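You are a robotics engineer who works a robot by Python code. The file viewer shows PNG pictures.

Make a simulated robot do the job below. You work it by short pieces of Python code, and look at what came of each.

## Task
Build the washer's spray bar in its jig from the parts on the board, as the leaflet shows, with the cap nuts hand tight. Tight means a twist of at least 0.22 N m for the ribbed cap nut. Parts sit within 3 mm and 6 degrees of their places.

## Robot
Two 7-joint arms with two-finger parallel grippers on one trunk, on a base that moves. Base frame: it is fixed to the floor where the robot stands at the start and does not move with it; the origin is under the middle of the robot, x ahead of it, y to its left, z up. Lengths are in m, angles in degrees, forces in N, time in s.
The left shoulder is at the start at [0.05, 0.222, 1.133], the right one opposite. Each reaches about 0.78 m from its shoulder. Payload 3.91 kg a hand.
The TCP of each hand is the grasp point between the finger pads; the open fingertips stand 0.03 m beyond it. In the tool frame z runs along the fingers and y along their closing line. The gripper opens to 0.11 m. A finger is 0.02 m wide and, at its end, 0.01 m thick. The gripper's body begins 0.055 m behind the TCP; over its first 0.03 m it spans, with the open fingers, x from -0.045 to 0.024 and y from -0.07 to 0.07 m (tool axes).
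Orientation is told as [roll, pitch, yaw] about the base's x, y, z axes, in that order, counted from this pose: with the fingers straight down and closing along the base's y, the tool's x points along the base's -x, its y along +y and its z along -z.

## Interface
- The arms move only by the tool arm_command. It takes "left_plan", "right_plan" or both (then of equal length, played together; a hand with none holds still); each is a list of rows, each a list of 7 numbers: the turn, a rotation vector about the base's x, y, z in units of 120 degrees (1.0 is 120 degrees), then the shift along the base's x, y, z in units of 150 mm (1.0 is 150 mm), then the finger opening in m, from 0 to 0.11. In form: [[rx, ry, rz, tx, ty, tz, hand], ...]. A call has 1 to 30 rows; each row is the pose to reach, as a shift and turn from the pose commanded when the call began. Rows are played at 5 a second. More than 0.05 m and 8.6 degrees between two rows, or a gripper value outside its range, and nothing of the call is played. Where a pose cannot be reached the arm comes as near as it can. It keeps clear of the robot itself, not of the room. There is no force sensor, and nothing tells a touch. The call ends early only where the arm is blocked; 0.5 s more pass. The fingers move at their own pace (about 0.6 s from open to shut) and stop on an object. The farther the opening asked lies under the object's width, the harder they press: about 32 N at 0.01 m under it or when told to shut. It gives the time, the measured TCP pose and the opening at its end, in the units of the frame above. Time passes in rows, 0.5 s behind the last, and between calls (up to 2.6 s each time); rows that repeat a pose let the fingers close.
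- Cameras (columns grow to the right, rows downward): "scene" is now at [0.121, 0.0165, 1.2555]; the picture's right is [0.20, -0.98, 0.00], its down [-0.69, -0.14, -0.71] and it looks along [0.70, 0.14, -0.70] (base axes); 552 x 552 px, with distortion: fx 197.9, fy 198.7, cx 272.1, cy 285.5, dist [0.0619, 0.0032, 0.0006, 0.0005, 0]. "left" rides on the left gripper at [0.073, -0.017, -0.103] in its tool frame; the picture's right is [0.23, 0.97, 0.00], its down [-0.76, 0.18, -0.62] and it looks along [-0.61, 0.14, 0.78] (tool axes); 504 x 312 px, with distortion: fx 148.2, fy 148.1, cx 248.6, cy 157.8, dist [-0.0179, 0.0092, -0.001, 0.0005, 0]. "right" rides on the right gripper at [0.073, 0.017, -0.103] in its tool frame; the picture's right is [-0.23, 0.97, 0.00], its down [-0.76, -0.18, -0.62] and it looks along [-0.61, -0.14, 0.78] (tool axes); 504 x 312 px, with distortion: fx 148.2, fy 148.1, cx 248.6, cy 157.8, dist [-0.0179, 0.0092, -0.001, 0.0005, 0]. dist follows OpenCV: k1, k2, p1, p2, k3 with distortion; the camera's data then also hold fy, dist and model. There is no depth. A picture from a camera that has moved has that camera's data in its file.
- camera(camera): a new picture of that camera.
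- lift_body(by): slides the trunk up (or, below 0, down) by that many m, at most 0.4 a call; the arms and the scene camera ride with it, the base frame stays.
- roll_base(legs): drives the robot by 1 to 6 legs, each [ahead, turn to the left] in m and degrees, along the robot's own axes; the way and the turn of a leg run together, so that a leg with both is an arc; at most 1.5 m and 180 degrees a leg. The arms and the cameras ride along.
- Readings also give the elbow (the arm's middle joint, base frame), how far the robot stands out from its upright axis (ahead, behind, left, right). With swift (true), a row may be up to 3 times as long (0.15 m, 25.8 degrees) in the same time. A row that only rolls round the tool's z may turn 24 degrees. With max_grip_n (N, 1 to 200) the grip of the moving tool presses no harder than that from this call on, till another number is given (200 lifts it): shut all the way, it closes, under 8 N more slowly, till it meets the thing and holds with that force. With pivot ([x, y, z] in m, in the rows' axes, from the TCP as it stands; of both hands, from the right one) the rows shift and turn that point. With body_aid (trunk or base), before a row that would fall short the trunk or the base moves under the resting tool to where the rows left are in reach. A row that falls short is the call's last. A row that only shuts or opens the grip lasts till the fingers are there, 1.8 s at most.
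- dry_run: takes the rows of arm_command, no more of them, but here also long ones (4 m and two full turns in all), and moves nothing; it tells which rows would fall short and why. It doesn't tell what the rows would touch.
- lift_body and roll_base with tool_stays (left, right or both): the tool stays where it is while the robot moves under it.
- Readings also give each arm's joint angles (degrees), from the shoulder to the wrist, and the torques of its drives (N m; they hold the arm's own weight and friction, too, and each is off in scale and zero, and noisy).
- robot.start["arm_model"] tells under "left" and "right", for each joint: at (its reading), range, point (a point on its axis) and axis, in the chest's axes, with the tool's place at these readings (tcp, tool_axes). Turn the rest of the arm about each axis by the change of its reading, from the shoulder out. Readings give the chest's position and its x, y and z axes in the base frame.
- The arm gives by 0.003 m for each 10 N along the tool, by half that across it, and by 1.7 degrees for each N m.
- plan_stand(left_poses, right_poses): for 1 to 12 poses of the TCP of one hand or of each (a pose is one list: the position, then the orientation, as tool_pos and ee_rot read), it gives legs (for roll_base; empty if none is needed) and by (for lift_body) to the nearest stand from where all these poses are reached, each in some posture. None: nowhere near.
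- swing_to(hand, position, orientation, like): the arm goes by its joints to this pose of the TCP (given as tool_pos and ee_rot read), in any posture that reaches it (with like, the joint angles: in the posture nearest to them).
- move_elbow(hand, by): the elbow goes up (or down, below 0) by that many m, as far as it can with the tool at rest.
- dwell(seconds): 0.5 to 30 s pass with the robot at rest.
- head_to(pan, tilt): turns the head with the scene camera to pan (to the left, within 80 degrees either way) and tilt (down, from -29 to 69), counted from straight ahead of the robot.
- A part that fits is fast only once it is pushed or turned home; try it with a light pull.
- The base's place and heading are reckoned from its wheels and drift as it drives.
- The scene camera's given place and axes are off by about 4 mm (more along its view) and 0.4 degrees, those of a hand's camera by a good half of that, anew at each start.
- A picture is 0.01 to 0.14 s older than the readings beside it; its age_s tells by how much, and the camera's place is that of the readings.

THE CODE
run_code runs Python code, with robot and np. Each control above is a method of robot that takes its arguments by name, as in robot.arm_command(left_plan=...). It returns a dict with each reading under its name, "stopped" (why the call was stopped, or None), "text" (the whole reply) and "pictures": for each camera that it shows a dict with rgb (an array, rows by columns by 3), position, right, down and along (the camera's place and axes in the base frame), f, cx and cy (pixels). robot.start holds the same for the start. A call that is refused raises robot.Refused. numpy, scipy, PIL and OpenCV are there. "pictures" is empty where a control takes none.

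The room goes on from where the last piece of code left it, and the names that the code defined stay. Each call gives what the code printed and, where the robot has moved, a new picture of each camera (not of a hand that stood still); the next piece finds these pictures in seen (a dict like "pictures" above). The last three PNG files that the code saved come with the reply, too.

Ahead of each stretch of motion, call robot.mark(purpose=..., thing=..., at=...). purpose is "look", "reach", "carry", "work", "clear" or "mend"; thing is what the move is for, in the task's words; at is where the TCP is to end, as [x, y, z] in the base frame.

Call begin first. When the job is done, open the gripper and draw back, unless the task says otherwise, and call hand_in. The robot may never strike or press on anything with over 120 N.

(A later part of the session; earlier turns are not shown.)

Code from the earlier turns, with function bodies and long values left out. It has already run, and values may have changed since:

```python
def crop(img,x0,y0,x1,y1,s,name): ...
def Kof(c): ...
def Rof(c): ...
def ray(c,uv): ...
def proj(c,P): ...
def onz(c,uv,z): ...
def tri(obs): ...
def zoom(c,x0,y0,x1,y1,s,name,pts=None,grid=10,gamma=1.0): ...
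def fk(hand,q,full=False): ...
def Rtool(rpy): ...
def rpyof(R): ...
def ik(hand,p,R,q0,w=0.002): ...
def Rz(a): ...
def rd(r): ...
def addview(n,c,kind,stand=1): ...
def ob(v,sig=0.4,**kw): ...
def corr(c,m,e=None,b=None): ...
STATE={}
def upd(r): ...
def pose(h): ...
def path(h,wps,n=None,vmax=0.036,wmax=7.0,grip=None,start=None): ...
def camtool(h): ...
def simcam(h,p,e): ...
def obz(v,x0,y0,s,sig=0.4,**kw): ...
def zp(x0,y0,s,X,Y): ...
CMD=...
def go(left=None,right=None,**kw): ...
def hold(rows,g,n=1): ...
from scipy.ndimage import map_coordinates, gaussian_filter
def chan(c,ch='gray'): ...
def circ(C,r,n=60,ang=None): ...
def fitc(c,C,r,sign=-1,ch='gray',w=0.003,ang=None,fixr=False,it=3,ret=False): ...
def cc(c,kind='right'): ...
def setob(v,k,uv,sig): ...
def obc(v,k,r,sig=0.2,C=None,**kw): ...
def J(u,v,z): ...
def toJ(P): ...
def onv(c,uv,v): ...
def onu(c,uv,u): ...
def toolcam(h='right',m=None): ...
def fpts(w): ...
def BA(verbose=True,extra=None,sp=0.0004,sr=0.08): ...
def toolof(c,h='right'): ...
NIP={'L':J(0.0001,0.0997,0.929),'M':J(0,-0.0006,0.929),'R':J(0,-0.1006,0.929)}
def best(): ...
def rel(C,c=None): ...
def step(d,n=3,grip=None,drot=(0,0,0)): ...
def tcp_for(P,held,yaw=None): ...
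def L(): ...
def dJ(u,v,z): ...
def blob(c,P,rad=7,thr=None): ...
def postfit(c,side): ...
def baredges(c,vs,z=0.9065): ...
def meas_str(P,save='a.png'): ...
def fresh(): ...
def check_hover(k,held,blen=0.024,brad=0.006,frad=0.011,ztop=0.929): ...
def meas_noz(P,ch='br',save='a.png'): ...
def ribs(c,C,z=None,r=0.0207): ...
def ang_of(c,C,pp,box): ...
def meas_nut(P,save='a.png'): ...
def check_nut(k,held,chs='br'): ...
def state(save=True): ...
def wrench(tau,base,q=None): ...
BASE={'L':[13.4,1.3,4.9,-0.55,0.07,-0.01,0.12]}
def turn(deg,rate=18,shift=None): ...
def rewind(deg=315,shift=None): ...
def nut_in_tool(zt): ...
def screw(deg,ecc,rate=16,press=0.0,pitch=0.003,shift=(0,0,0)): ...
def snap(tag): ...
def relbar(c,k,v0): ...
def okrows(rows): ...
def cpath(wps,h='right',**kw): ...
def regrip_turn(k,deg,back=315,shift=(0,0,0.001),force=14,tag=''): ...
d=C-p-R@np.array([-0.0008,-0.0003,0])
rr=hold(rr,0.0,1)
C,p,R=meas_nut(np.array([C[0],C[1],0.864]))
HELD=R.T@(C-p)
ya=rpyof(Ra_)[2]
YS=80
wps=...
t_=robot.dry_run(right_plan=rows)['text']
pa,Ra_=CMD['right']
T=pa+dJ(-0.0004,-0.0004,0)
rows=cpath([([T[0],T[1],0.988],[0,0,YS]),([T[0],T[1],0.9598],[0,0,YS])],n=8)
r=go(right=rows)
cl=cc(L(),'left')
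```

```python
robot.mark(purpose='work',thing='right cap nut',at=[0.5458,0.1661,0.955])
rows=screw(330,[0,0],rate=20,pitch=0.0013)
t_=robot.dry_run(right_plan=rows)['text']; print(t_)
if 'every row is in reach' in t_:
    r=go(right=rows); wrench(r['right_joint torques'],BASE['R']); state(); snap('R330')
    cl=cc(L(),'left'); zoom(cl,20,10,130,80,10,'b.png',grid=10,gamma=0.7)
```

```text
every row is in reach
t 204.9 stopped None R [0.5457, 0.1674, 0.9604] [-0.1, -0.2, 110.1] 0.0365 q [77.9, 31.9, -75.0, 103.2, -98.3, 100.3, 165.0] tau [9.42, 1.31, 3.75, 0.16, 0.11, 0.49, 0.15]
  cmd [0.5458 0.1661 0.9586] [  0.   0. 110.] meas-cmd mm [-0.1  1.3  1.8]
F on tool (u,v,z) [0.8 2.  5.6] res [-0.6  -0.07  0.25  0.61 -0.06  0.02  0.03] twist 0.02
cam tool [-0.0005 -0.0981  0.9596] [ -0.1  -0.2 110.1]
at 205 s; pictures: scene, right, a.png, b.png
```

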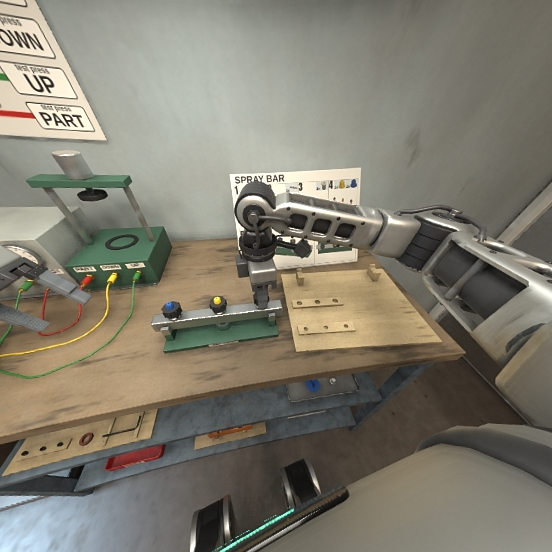

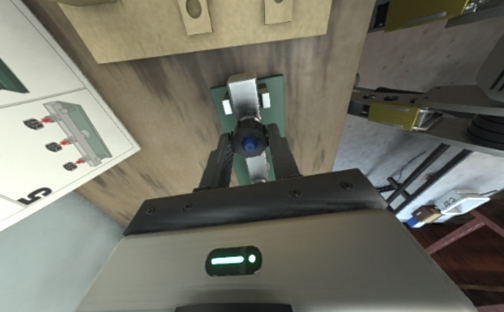

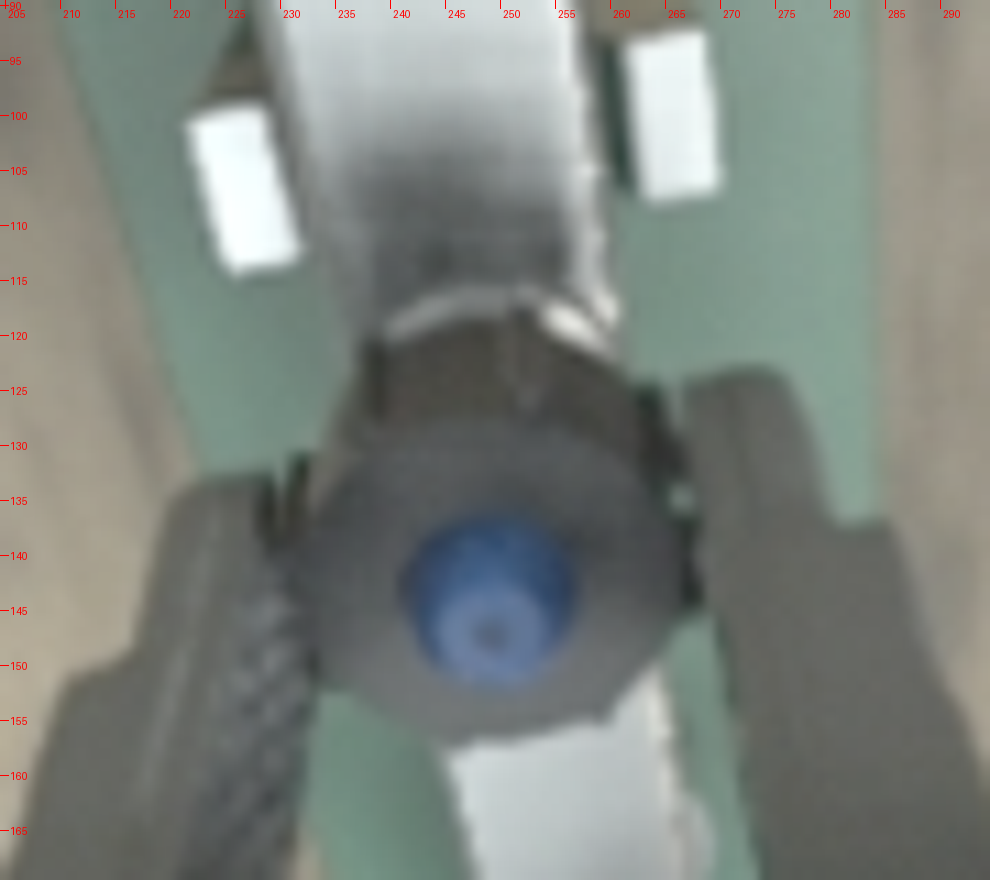

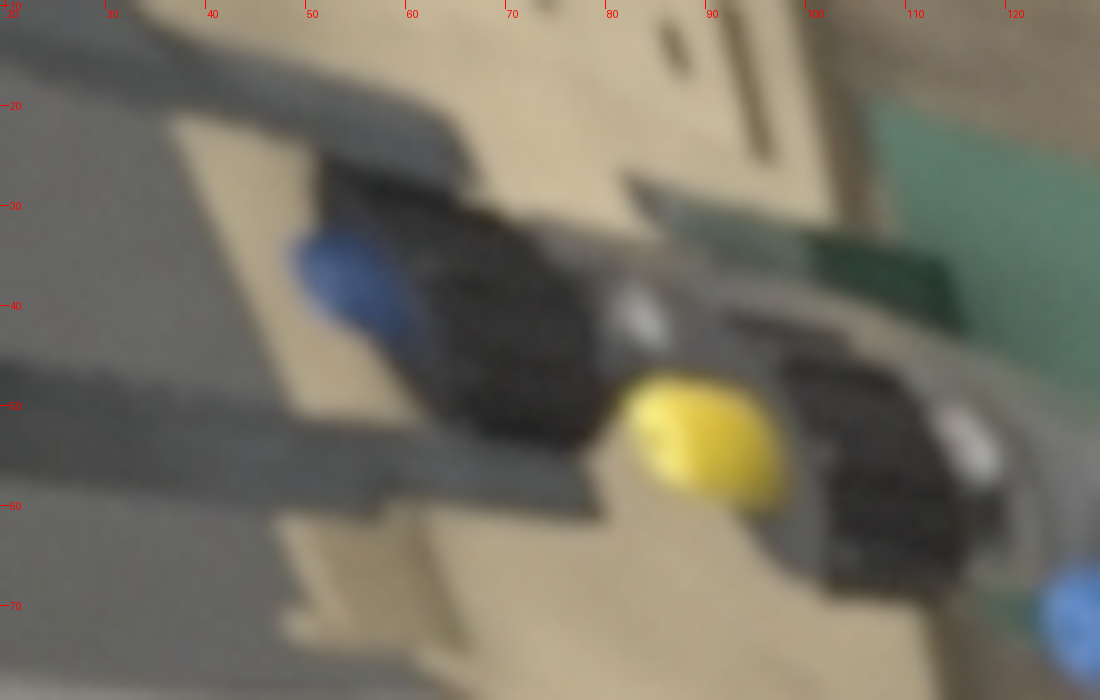

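```python
ecc=regrip_turn('R',315,shift=dJ(0,0.0005,0.0012),tag='645')
```

```text
t 210.0 stopped None R [0.5464, 0.167, 0.9602] [0.1, -0.1, 65.1] 0.0365 q [84.3, 33.0, -83.1, 103.2, -93.7, 94.6, -149.3] tau [12.45, 1.08, 5.69, 0.04, 0.08, 0.0, 0.11]
  cmd [0.5456 0.1666 0.9598] [ 0.  0. 65.] meas-cmd mm [0.8 0.4 0.4]
F on tool (u,v,z) [ 0.   0.1 -0.4] res [-0.09  0.46  0.04  0.23 -0.   -0.02 -0.02] twist -0.02
far rim [-0.002  -0.0005  0.0172] 0.11 near foot [-0.0015 -0.0008  0.0372] 0.14
ecc [-0.0005074058543792629, 0]
t 213.8 stopped None R [0.547, 0.1675, 0.9584] [0.2, -0.1, 110.1] 0.0365 q [76.4, 31.6, -73.8, 103.0, -99.2, 101.1, 164.8] tau [11.26, 1.41, 4.91, 0.28, 0.08, 0.61, 0.15]
  cmd [0.546  0.1665 0.9566] [  0.   0. 110.] meas-cmd mm [1.  1.  1.8]
F on tool (u,v,z) [0.8 2.6 1.2] res [-0.43 -0.1   0.14  0.6  -0.05  0.01  0.02] twist 0.02
cam tool [-0.0015 -0.099   0.9582] [  0.3  -0.1 110. ]
at 214 s; pictures: scene, right, a.png
```

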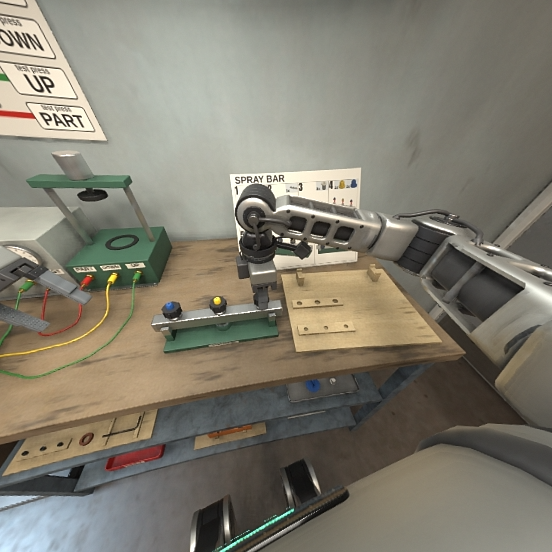

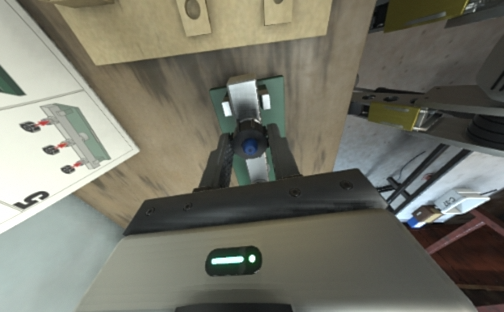

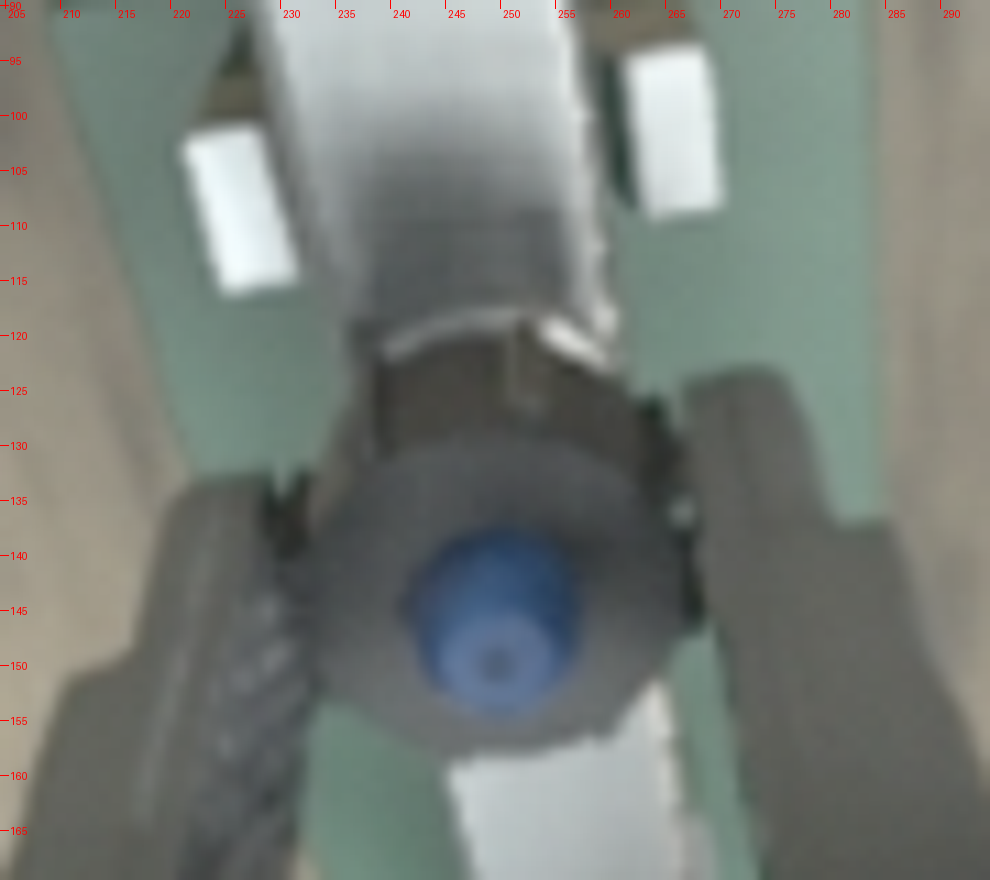

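```python
ecc=regrip_turn('R',315,shift=dJ(0,0,0.0012),tag='960')
```

```text
t 218.7 stopped None R [0.5469, 0.1671, 0.958] [0.1, 0.2, 65.2] 0.0366 q [85.5, 33.0, -84.1, 103.1, -92.8, 94.3, -149.5] tau [12.02, 0.83, 5.79, 0.25, 0.11, 0.02, 0.1]
  cmd [0.546  0.1665 0.9578] [ 0.  0. 65.] meas-cmd mm [0.9 0.6 0.2]
F on tool (u,v,z) [ 0.3  0.  -0.2] res [-0.4   0.27  0.21  0.38 -0.03 -0.   -0.02] twist -0.02
far rim [-0.0028 -0.0004  0.0172] 0.12 near foot [-0.0023 -0.001   0.0372] 0.11
ecc [-0.0013262868733596531, 0]
t 222.5 stopped None R [0.5465, 0.1666, 0.9563] [0.3, 0.1, 110.2] 0.0366 q [78.2, 31.7, -75.8, 102.5, -97.8, 100.1, 164.6] tau [10.77, 0.39, 5.18, -0.29, -0.35, -0.59, 0.2]
  cmd [0.547  0.1665 0.9546] [  0.   0. 110.] meas-cmd mm [-0.5  0.1  1.7]
F on tool (u,v,z) [-2.3 -2.3  4.2] res [-0.62  0.16  0.3   0.42 -0.03  0.01  0.07] twist 0.08
cam tool [-0.0006 -0.0982  0.9557] [  0.4   0.1 110.2]
at 222 s; pictures: scene, a.png
```

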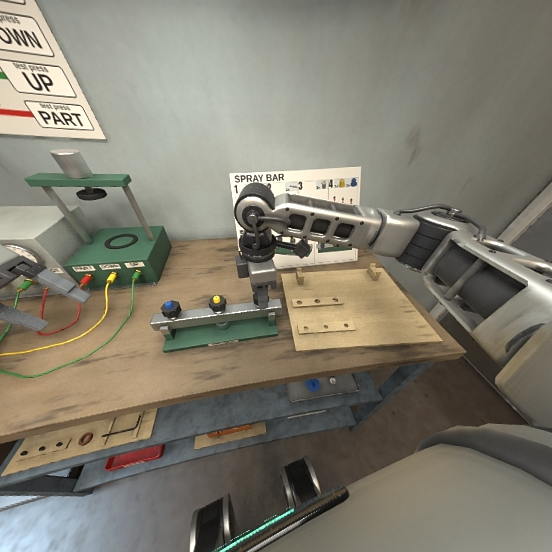

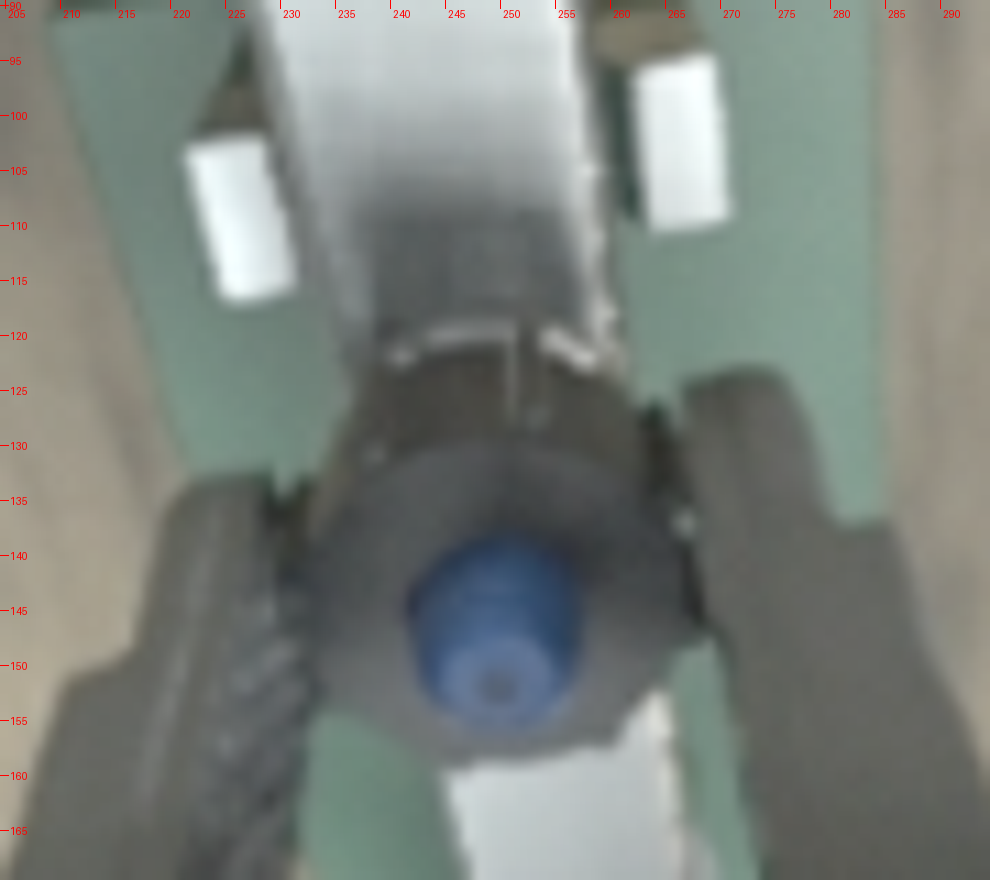

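```python
r=go(right=rewind(225,shift=dJ(-0.0004,0,0.0012)),max_grip_n=22); wrench(r['right_joint torques'],BASE['R'])
fresh(); C=nut_in_tool(0.0172)
ecc=[float(np.clip(C[0]+0.002,-0.002,0.002)),0]; print('ecc',ecc)
r=go(right=screw(130,ecc,rate=16,pitch=0.0022,press=0.0008)); wrench(r['right_joint torques'],BASE['R']); state(); snap('R1090')
```

```text
t 226.2 stopped None R [0.547, 0.1664, 0.9559] [0.1, 0.2, -24.9] 0.0362 q [82.8, 33.0, -81.7, 103.0, -94.7, 95.4, -59.8] tau [12.36, 1.03, 5.72, 0.19, 0.08, -0.08, 0.14]
  cmd [0.5466 0.1664 0.9558] [  0.   0. -25.] meas-cmd mm [0.4 0.  0.1]
F on tool (u,v,z) [-0.  -0.3 -0.2] res [-0.13  0.54  0.05  0.36 -0.01 -0.02  0.02] twist 0.02
far rim [-0.0023 -0.0002  0.0172] 0.22 near foot [-0.002  -0.0006  0.0372] 0.07
ecc [-0.00027159761211170913, 0]
t 228.6 stopped None R [0.546, 0.1673, 0.9563] [0.1, -0.4, -154.6] 0.0362 q [81.9, 32.4, -79.5, 102.7, -95.0, 97.7, 69.9] tau [11.88, 1.82, 5.66, -1.18, -0.68, 0.0, 0.4]
  cmd [0.5471 0.1664 0.9542] [   0.    0. -155.] meas-cmd mm [-1.1  0.9  2.1]
F on tool (u,v,z) [-3.4  0.7  1.7] res [-0.61  0.31  0.35 -0.03  0.   -0.    0.27] twist 0.28
cam tool [-0.0009 -0.0978  0.9554] [   0.1   -0.5 -154.6]
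at 229 s; pictures: scene, right, a.png
```

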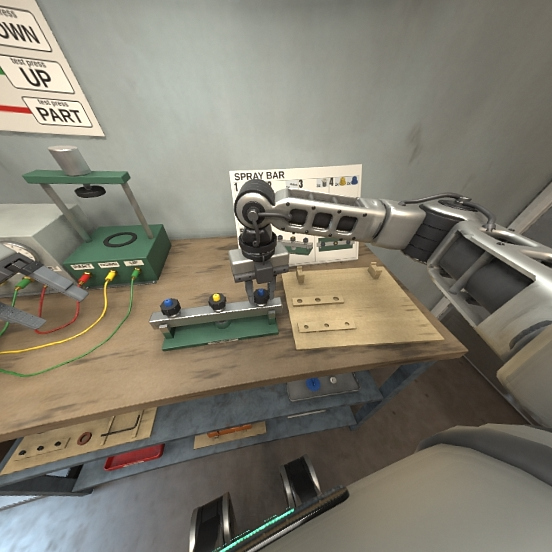

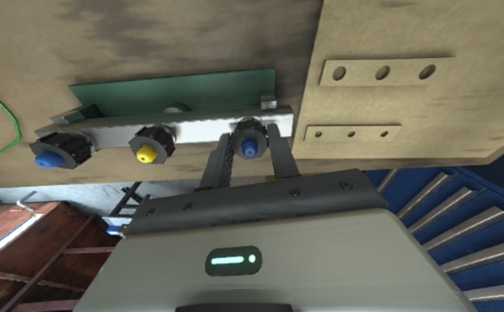

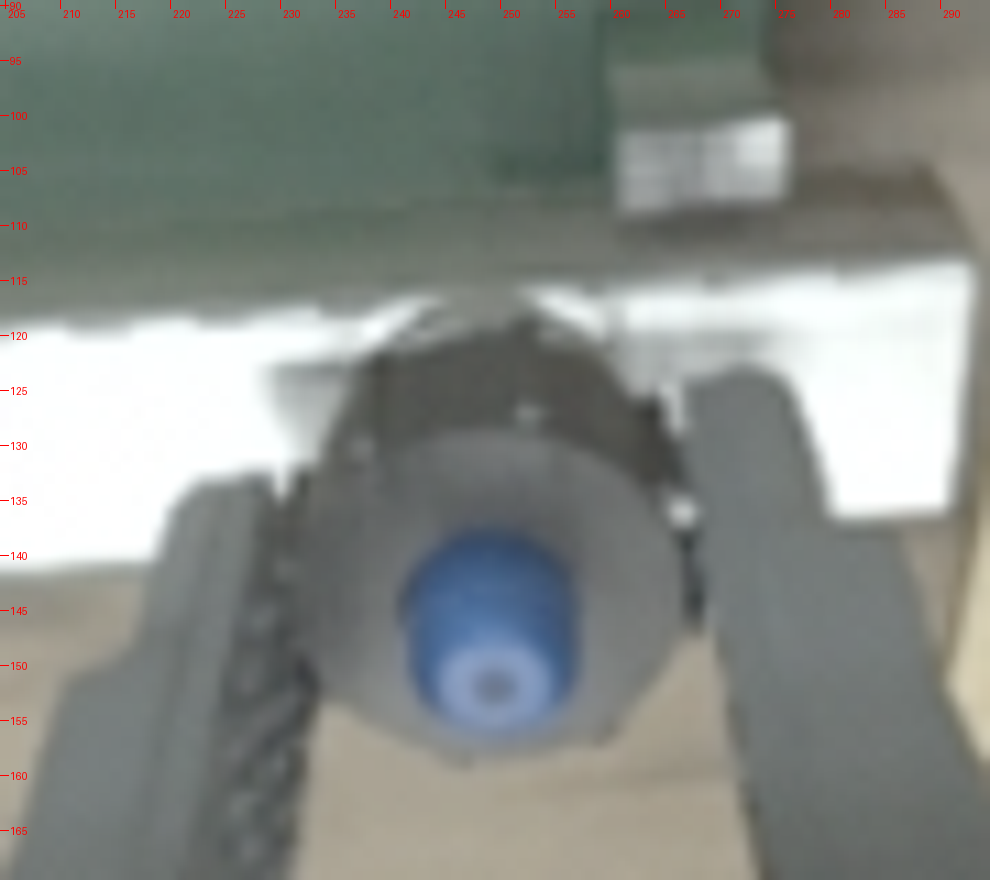

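```python
r=go(right=screw(20,[0,0],rate=8,pitch=0.0022)); wrench(r['right_joint torques'],BASE['R']); state(); snap('R1110')
```

```text
t 229.5 stopped None R [0.546, 0.1676, 0.9562] [0.2, -0.5, -174.6] 0.0362 q [81.3, 32.2, -78.8, 102.6, -95.4, 98.2, 89.8] tau [11.9, 1.71, 5.83, -1.33, -0.71, 0.03, 0.51]
  cmd [0.5471 0.1664 0.954 ] [   0.    0. -175.] meas-cmd mm [-1.1  1.2  2.2]
F on tool (u,v,z) [-3.5  0.8  1.3] res [-0.73  0.13  0.43 -0.15  0.01  0.01  0.38] twist 0.38
cam tool [-0.001  -0.0988  0.9544] [   0.3   -0.4 -174.7]
at 229 s; pictures: scene, right, a.png
```

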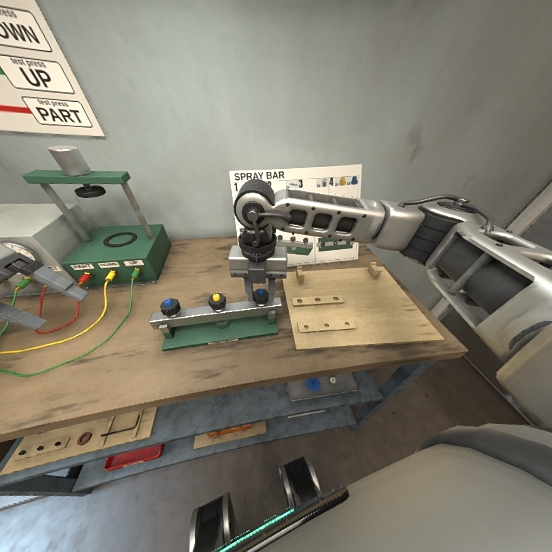

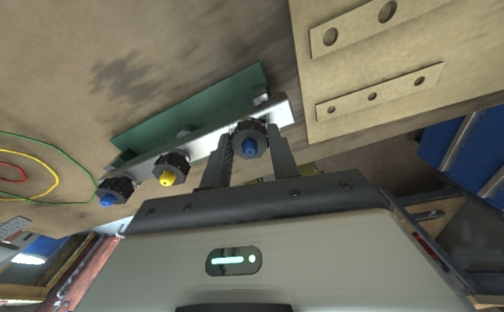

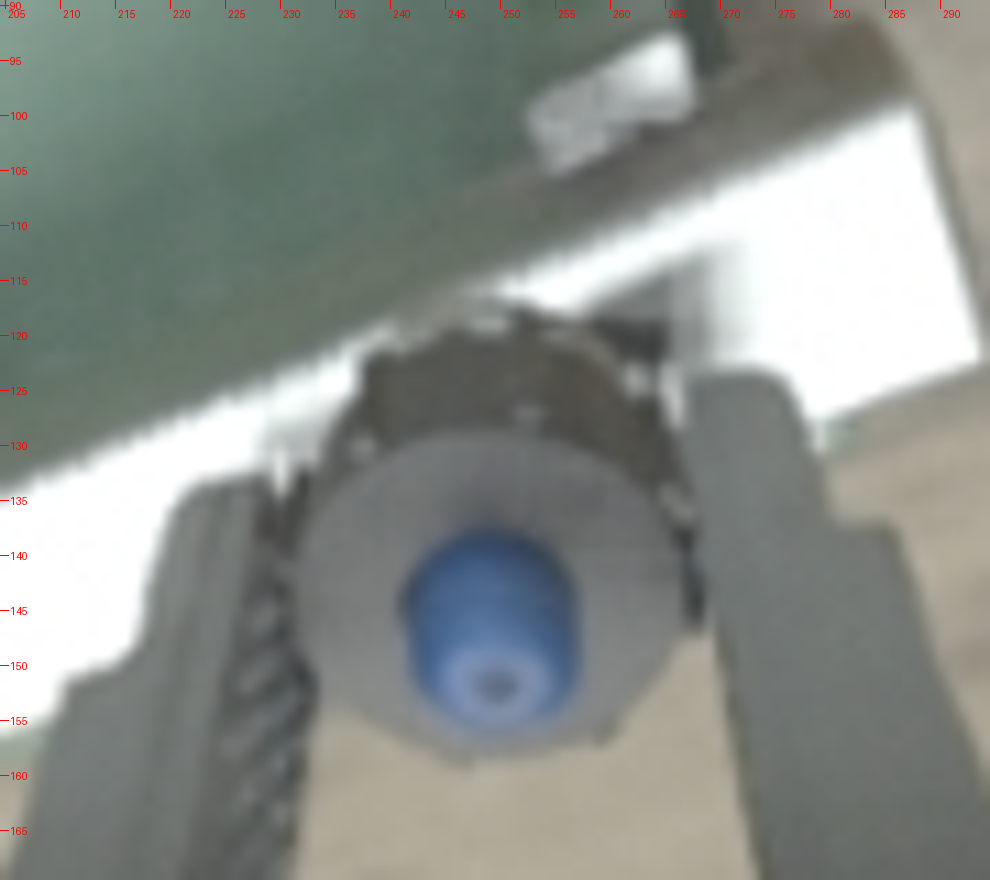

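```python
c=cc(fresh())
zoom(c,80,50,320,220,5,'a.png',grid=10,gamma=0.8)
sc=robot.camera(camera='scene')['pictures']['scene']
zoom(sc,140,275,300,360,7,'b.png',grid=10,gamma=0.8)
zoom(sc,220,155,370,275,7,'c.png',grid=50,gamma=1.0)
```

```text
at 229 s; pictures: a.png, b.png, c.png
```

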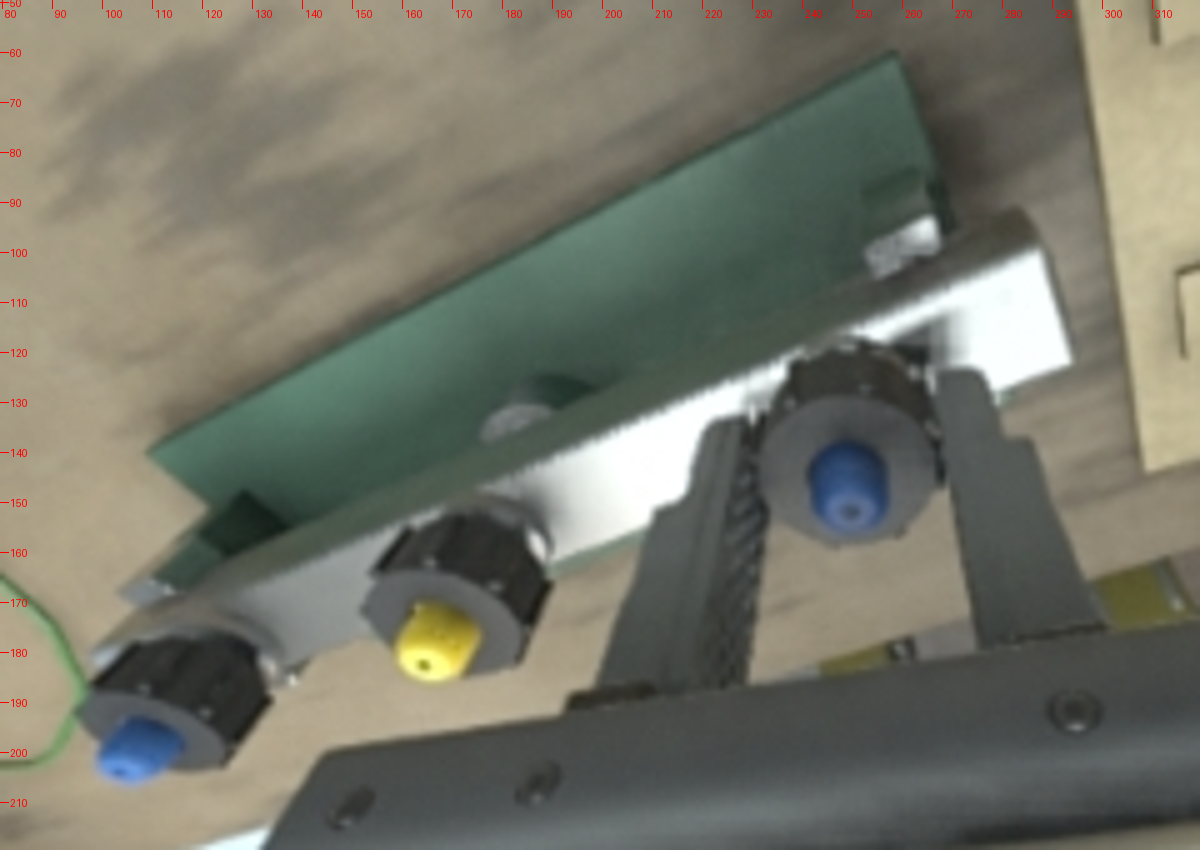

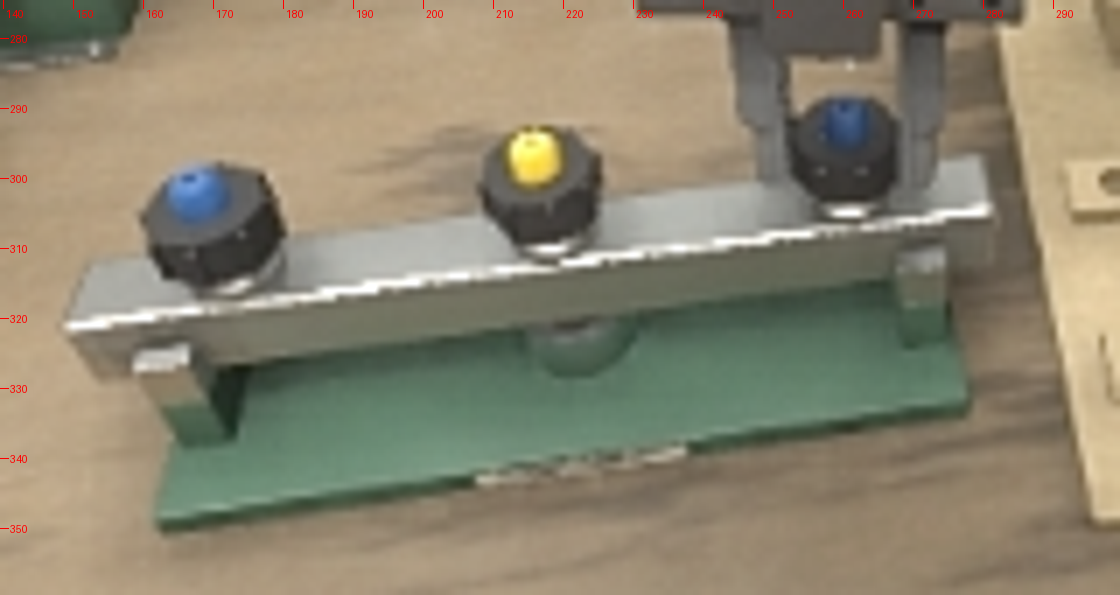

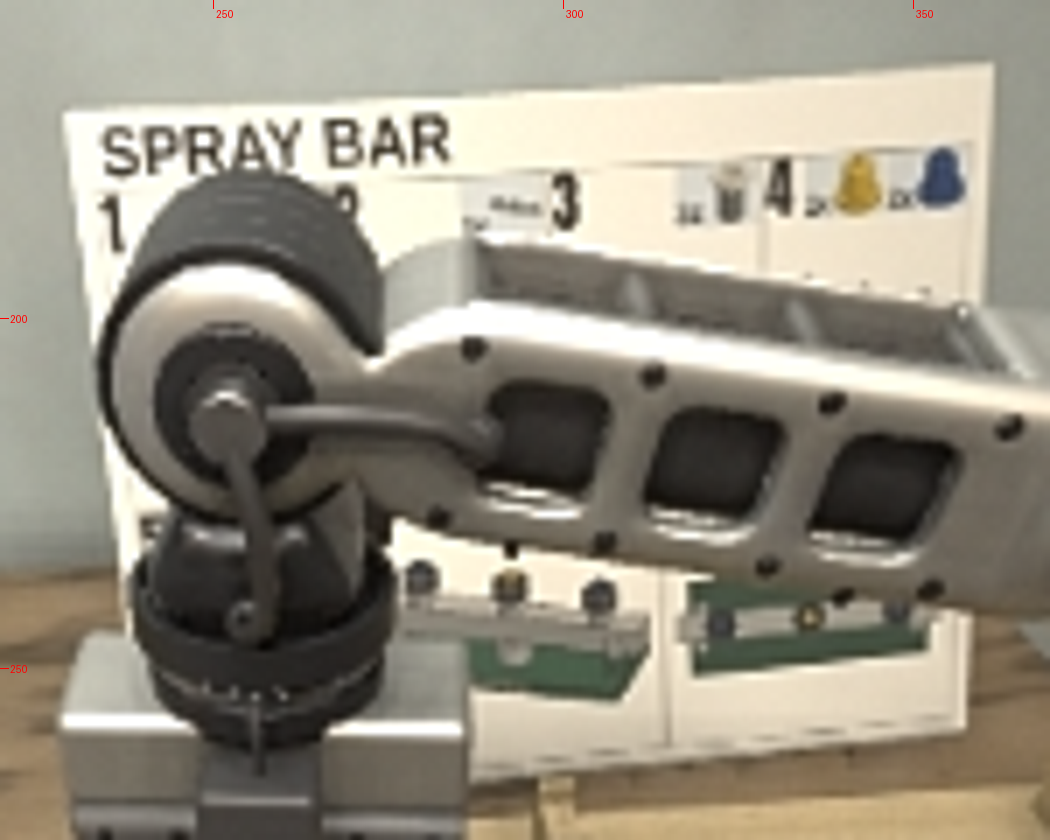

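```python
pa,Ra_=CMD['right']; ya=rpyof(Ra_)[2]
E=np.array([0.50,0.10,1.08])
robot.mark(purpose='clear',thing='right cap nut',at=[float(x) for x in E])
go(right=[[0,0,0,0,0,0,0.058]],max_grip_n=200)
rows=cpath([(pa+[0,0,0.05],[0,0,ya+1]),(E,[0,0,ya+12])],grip=0.09)
for r_ in rows: print((pa+np.array(r_[3:6])*0.15).round(3), round(ya+r_[2]*120,1), round(r_[6],3))
t_=robot.dry_run(right_plan=rows)['text']; print(t_)
if 'every row is in reach' in t_:
    r=go(right=rows)
c=cc(fresh())
zoom(c,60,20,320,200,4,'a.png',grid=20,gamma=0.8)
sc=robot.camera(camera='scene')['pictures']['scene']
zoom(sc,140,275,300,360,7,'b.png',grid=10,gamma=0.8)
PL=L(); zoom(PL,40,20,205,110,7,'c.png',gamma=0.8)
```

```text
t 230.0 stopped None R [0.5482, 0.167, 0.9547] [0.3, 0.2, -175.4] 0.0583 q [81.3, 32.3, -78.9, 102.8, -95.9, 98.0, 90.6] tau [11.98, 0.95, 5.63, 0.36, 0.01, -0.02, 0.08]
  cmd [0.5471 0.1664 0.954 ] [   0.    0. -175.] meas-cmd mm [1.1 0.6 0.7]
[0.547 0.166 0.962] -175.0 0.065
[0.547 0.166 0.984] -174.6 0.071
[0.546 0.165 1.015] -173.5 0.078
[0.537 0.152 1.042] -170.9 0.084
[0.519 0.127 1.065] -167.1 0.09
[0.505 0.107 1.077] -164.1 0.09
[0.5  0.1  1.08] -163.0 0.09
every row is in reach
t 231.9 stopped None R [0.501, 0.1001, 1.0769] [0.3, 0.3, -163.0] 0.0905 q [102.2, 42.9, -78.6, 117.1, -73.0, 103.4, 85.9] tau [9.87, -0.17, 4.92, -1.68, 0.11, 0.11, 0.11]
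  cmd [0.5  0.1  1.08] [   0.    0. -163.] meas-cmd mm [ 1.   0.1 -3.1]
at 232 s; pictures: scene, right, a.png, b.png, c.png
```

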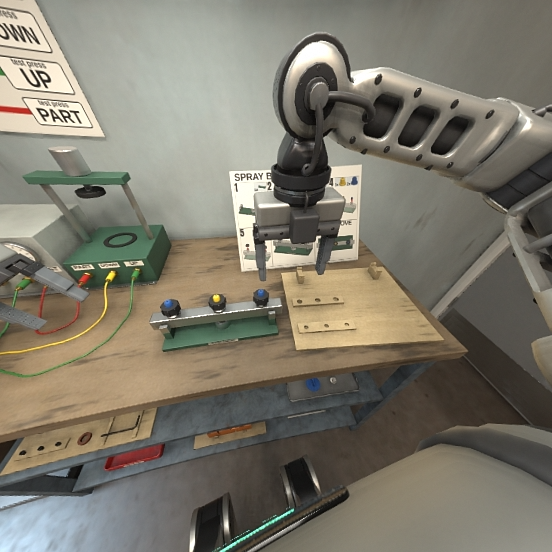

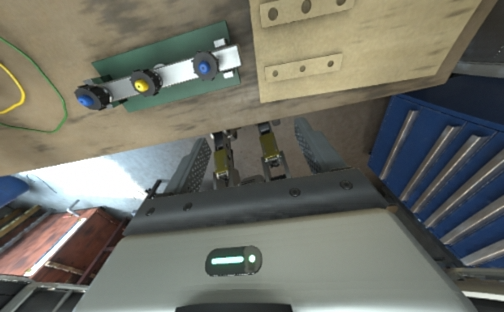

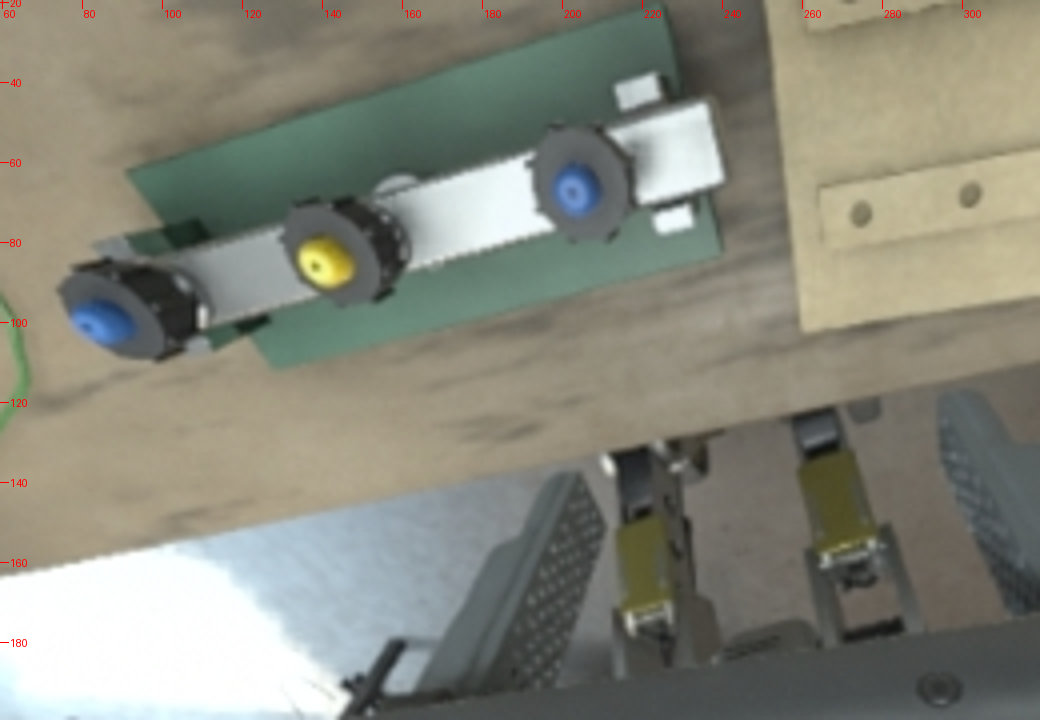

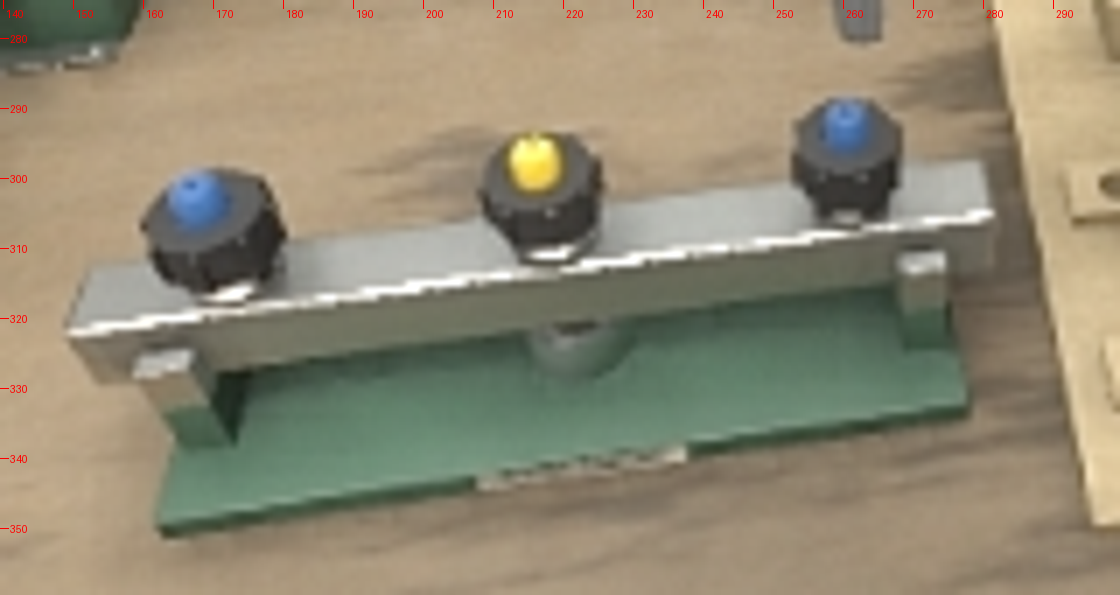

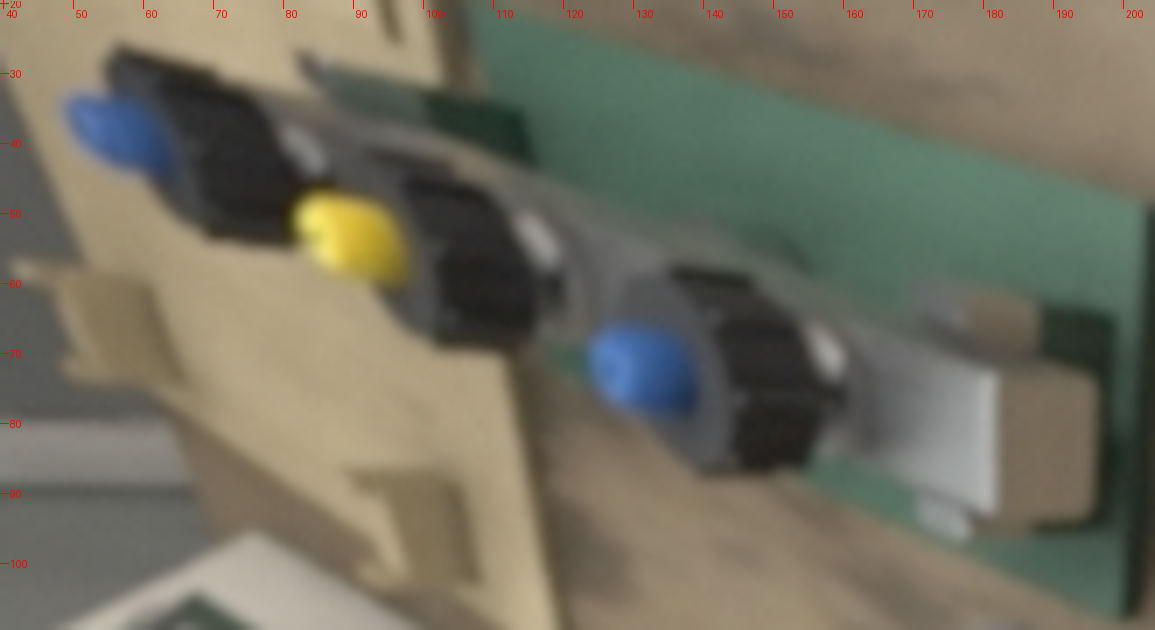

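```python
c=cc(fresh())
print('posts R',postfit(c,-1).round(2))
print('edges',baredges(c,[-0.14,-0.13,-0.07,-0.06,-0.05,-0.04,0.045,0.055]).tolist())
img=chan(c)
ts=np.linspace(-0.158,-0.135,93); acc=np.zeros(93)
for o in np.linspace(-0.008,0.008,9):
    uv=proj(c,[J(o,t,0.9065) for t in ts]); acc+=map_coordinates(img,[uv[:,1],uv[:,0]],order=3,prefilter=False)
g=np.gradient(acc); w=np.maximum(g-0.6*g.max(),0); print('bar end v',(w*ts).sum()/w.sum())
pts=[]
for k,v in (('L',0.1),('M',0),('R',-0.1)):
    pts+=list(circ(J(-0.0005,v+0.001,0.938),0.0168,24))+[J(-0.0005,v+0.001,0.95)]
for side in(-1,1):
    for su in(-1,1):
        for a in(-1,1):
            for b in(-1,1): pts.append(J(su*0.0221+a*0.004,side*0.1218+b*0.008,0.8957))
zoom(c,65,20,250,120,7,'a.png',pts=proj(c,np.array(pts)),grid=20,gamma=0.8)
sc=cc(robot.camera(camera='scene')['pictures']['scene'],'scene')
zoom(sc,140,275,300,360,8,'b.png',pts=proj(sc,np.array(pts)),grid=10,gamma=0.8)
zoom(sc,0,100,480,420,2.6,'c.png',grid=50,gamma=1.0) if False else None
print({k:STATE[k] for k in('right_tool_pos','right_elbow','right_grip_width','left_grip_width')})
```

```text
posts R [[-2.2  -0.06  7.92 16.29]
 [-2.15 -0.13  7.67 16.3 ]]
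edges [[-140.0, -1.83, 25.97], [-130.0, -2.03, 26.28], [-70.0, -1.9, 26.42], [-60.0, -1.89, 26.08], [-50.0, -1.84, 26.31], [-40.0, -1.97, 26.37], [45.0, -1.97, 27.11], [55.0, -1.94, 27.05]]
bar end v -0.14720111588670687
{'right_tool_pos': [0.501, 0.1001, 1.0769], 'right_elbow': [0.541, -0.1766, 1.1988], 'right_grip_width': 0.0905, 'left_grip_width': 0.1098}
at 232 s; pictures: a.png, b.png
```

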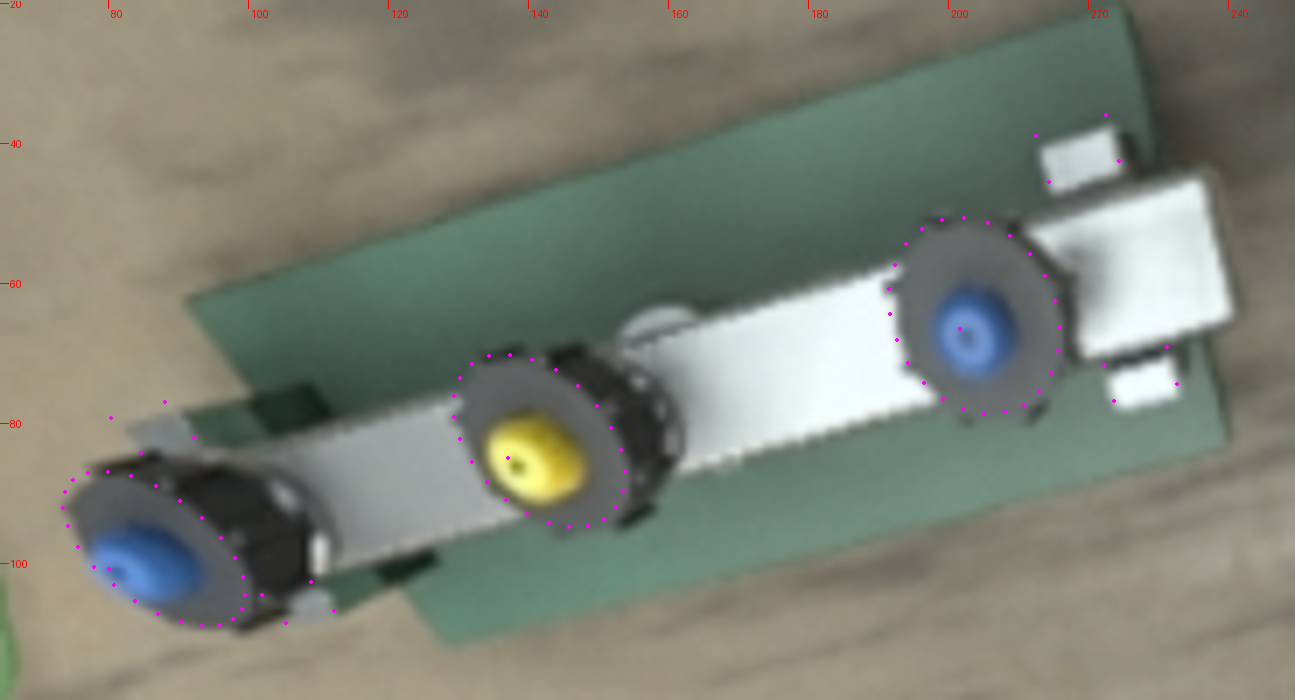

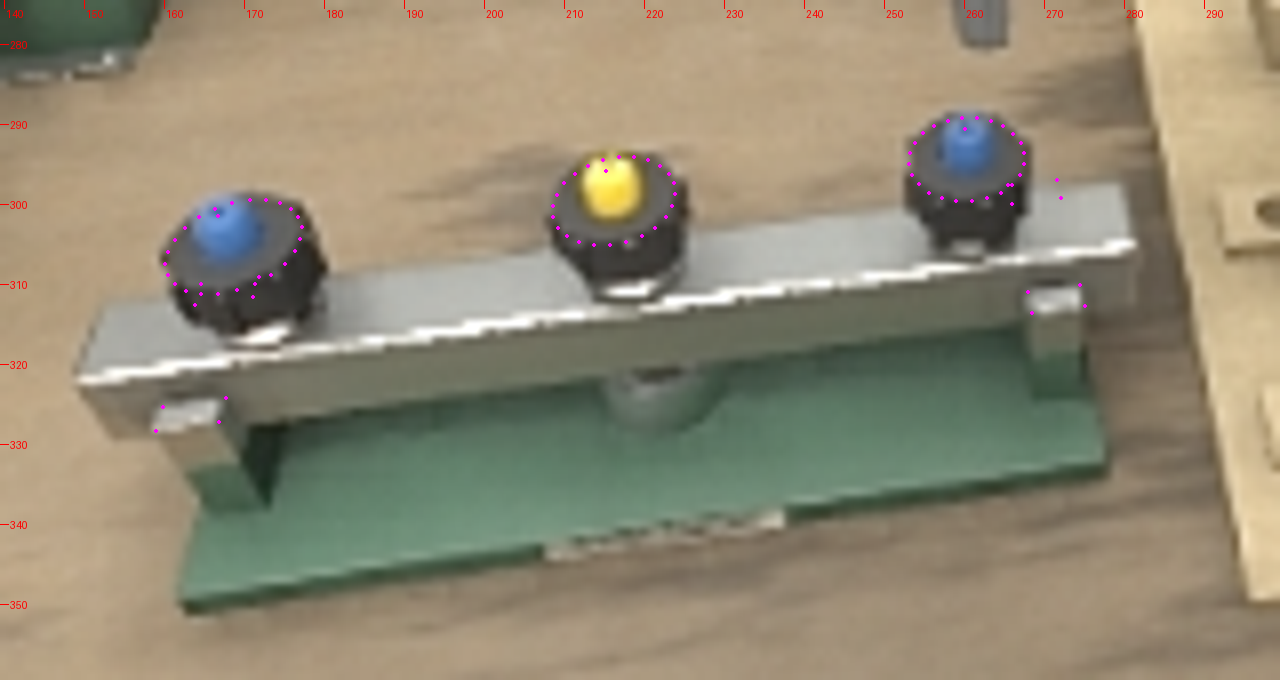

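Request:
hand_in()

```text
Handed in.
```

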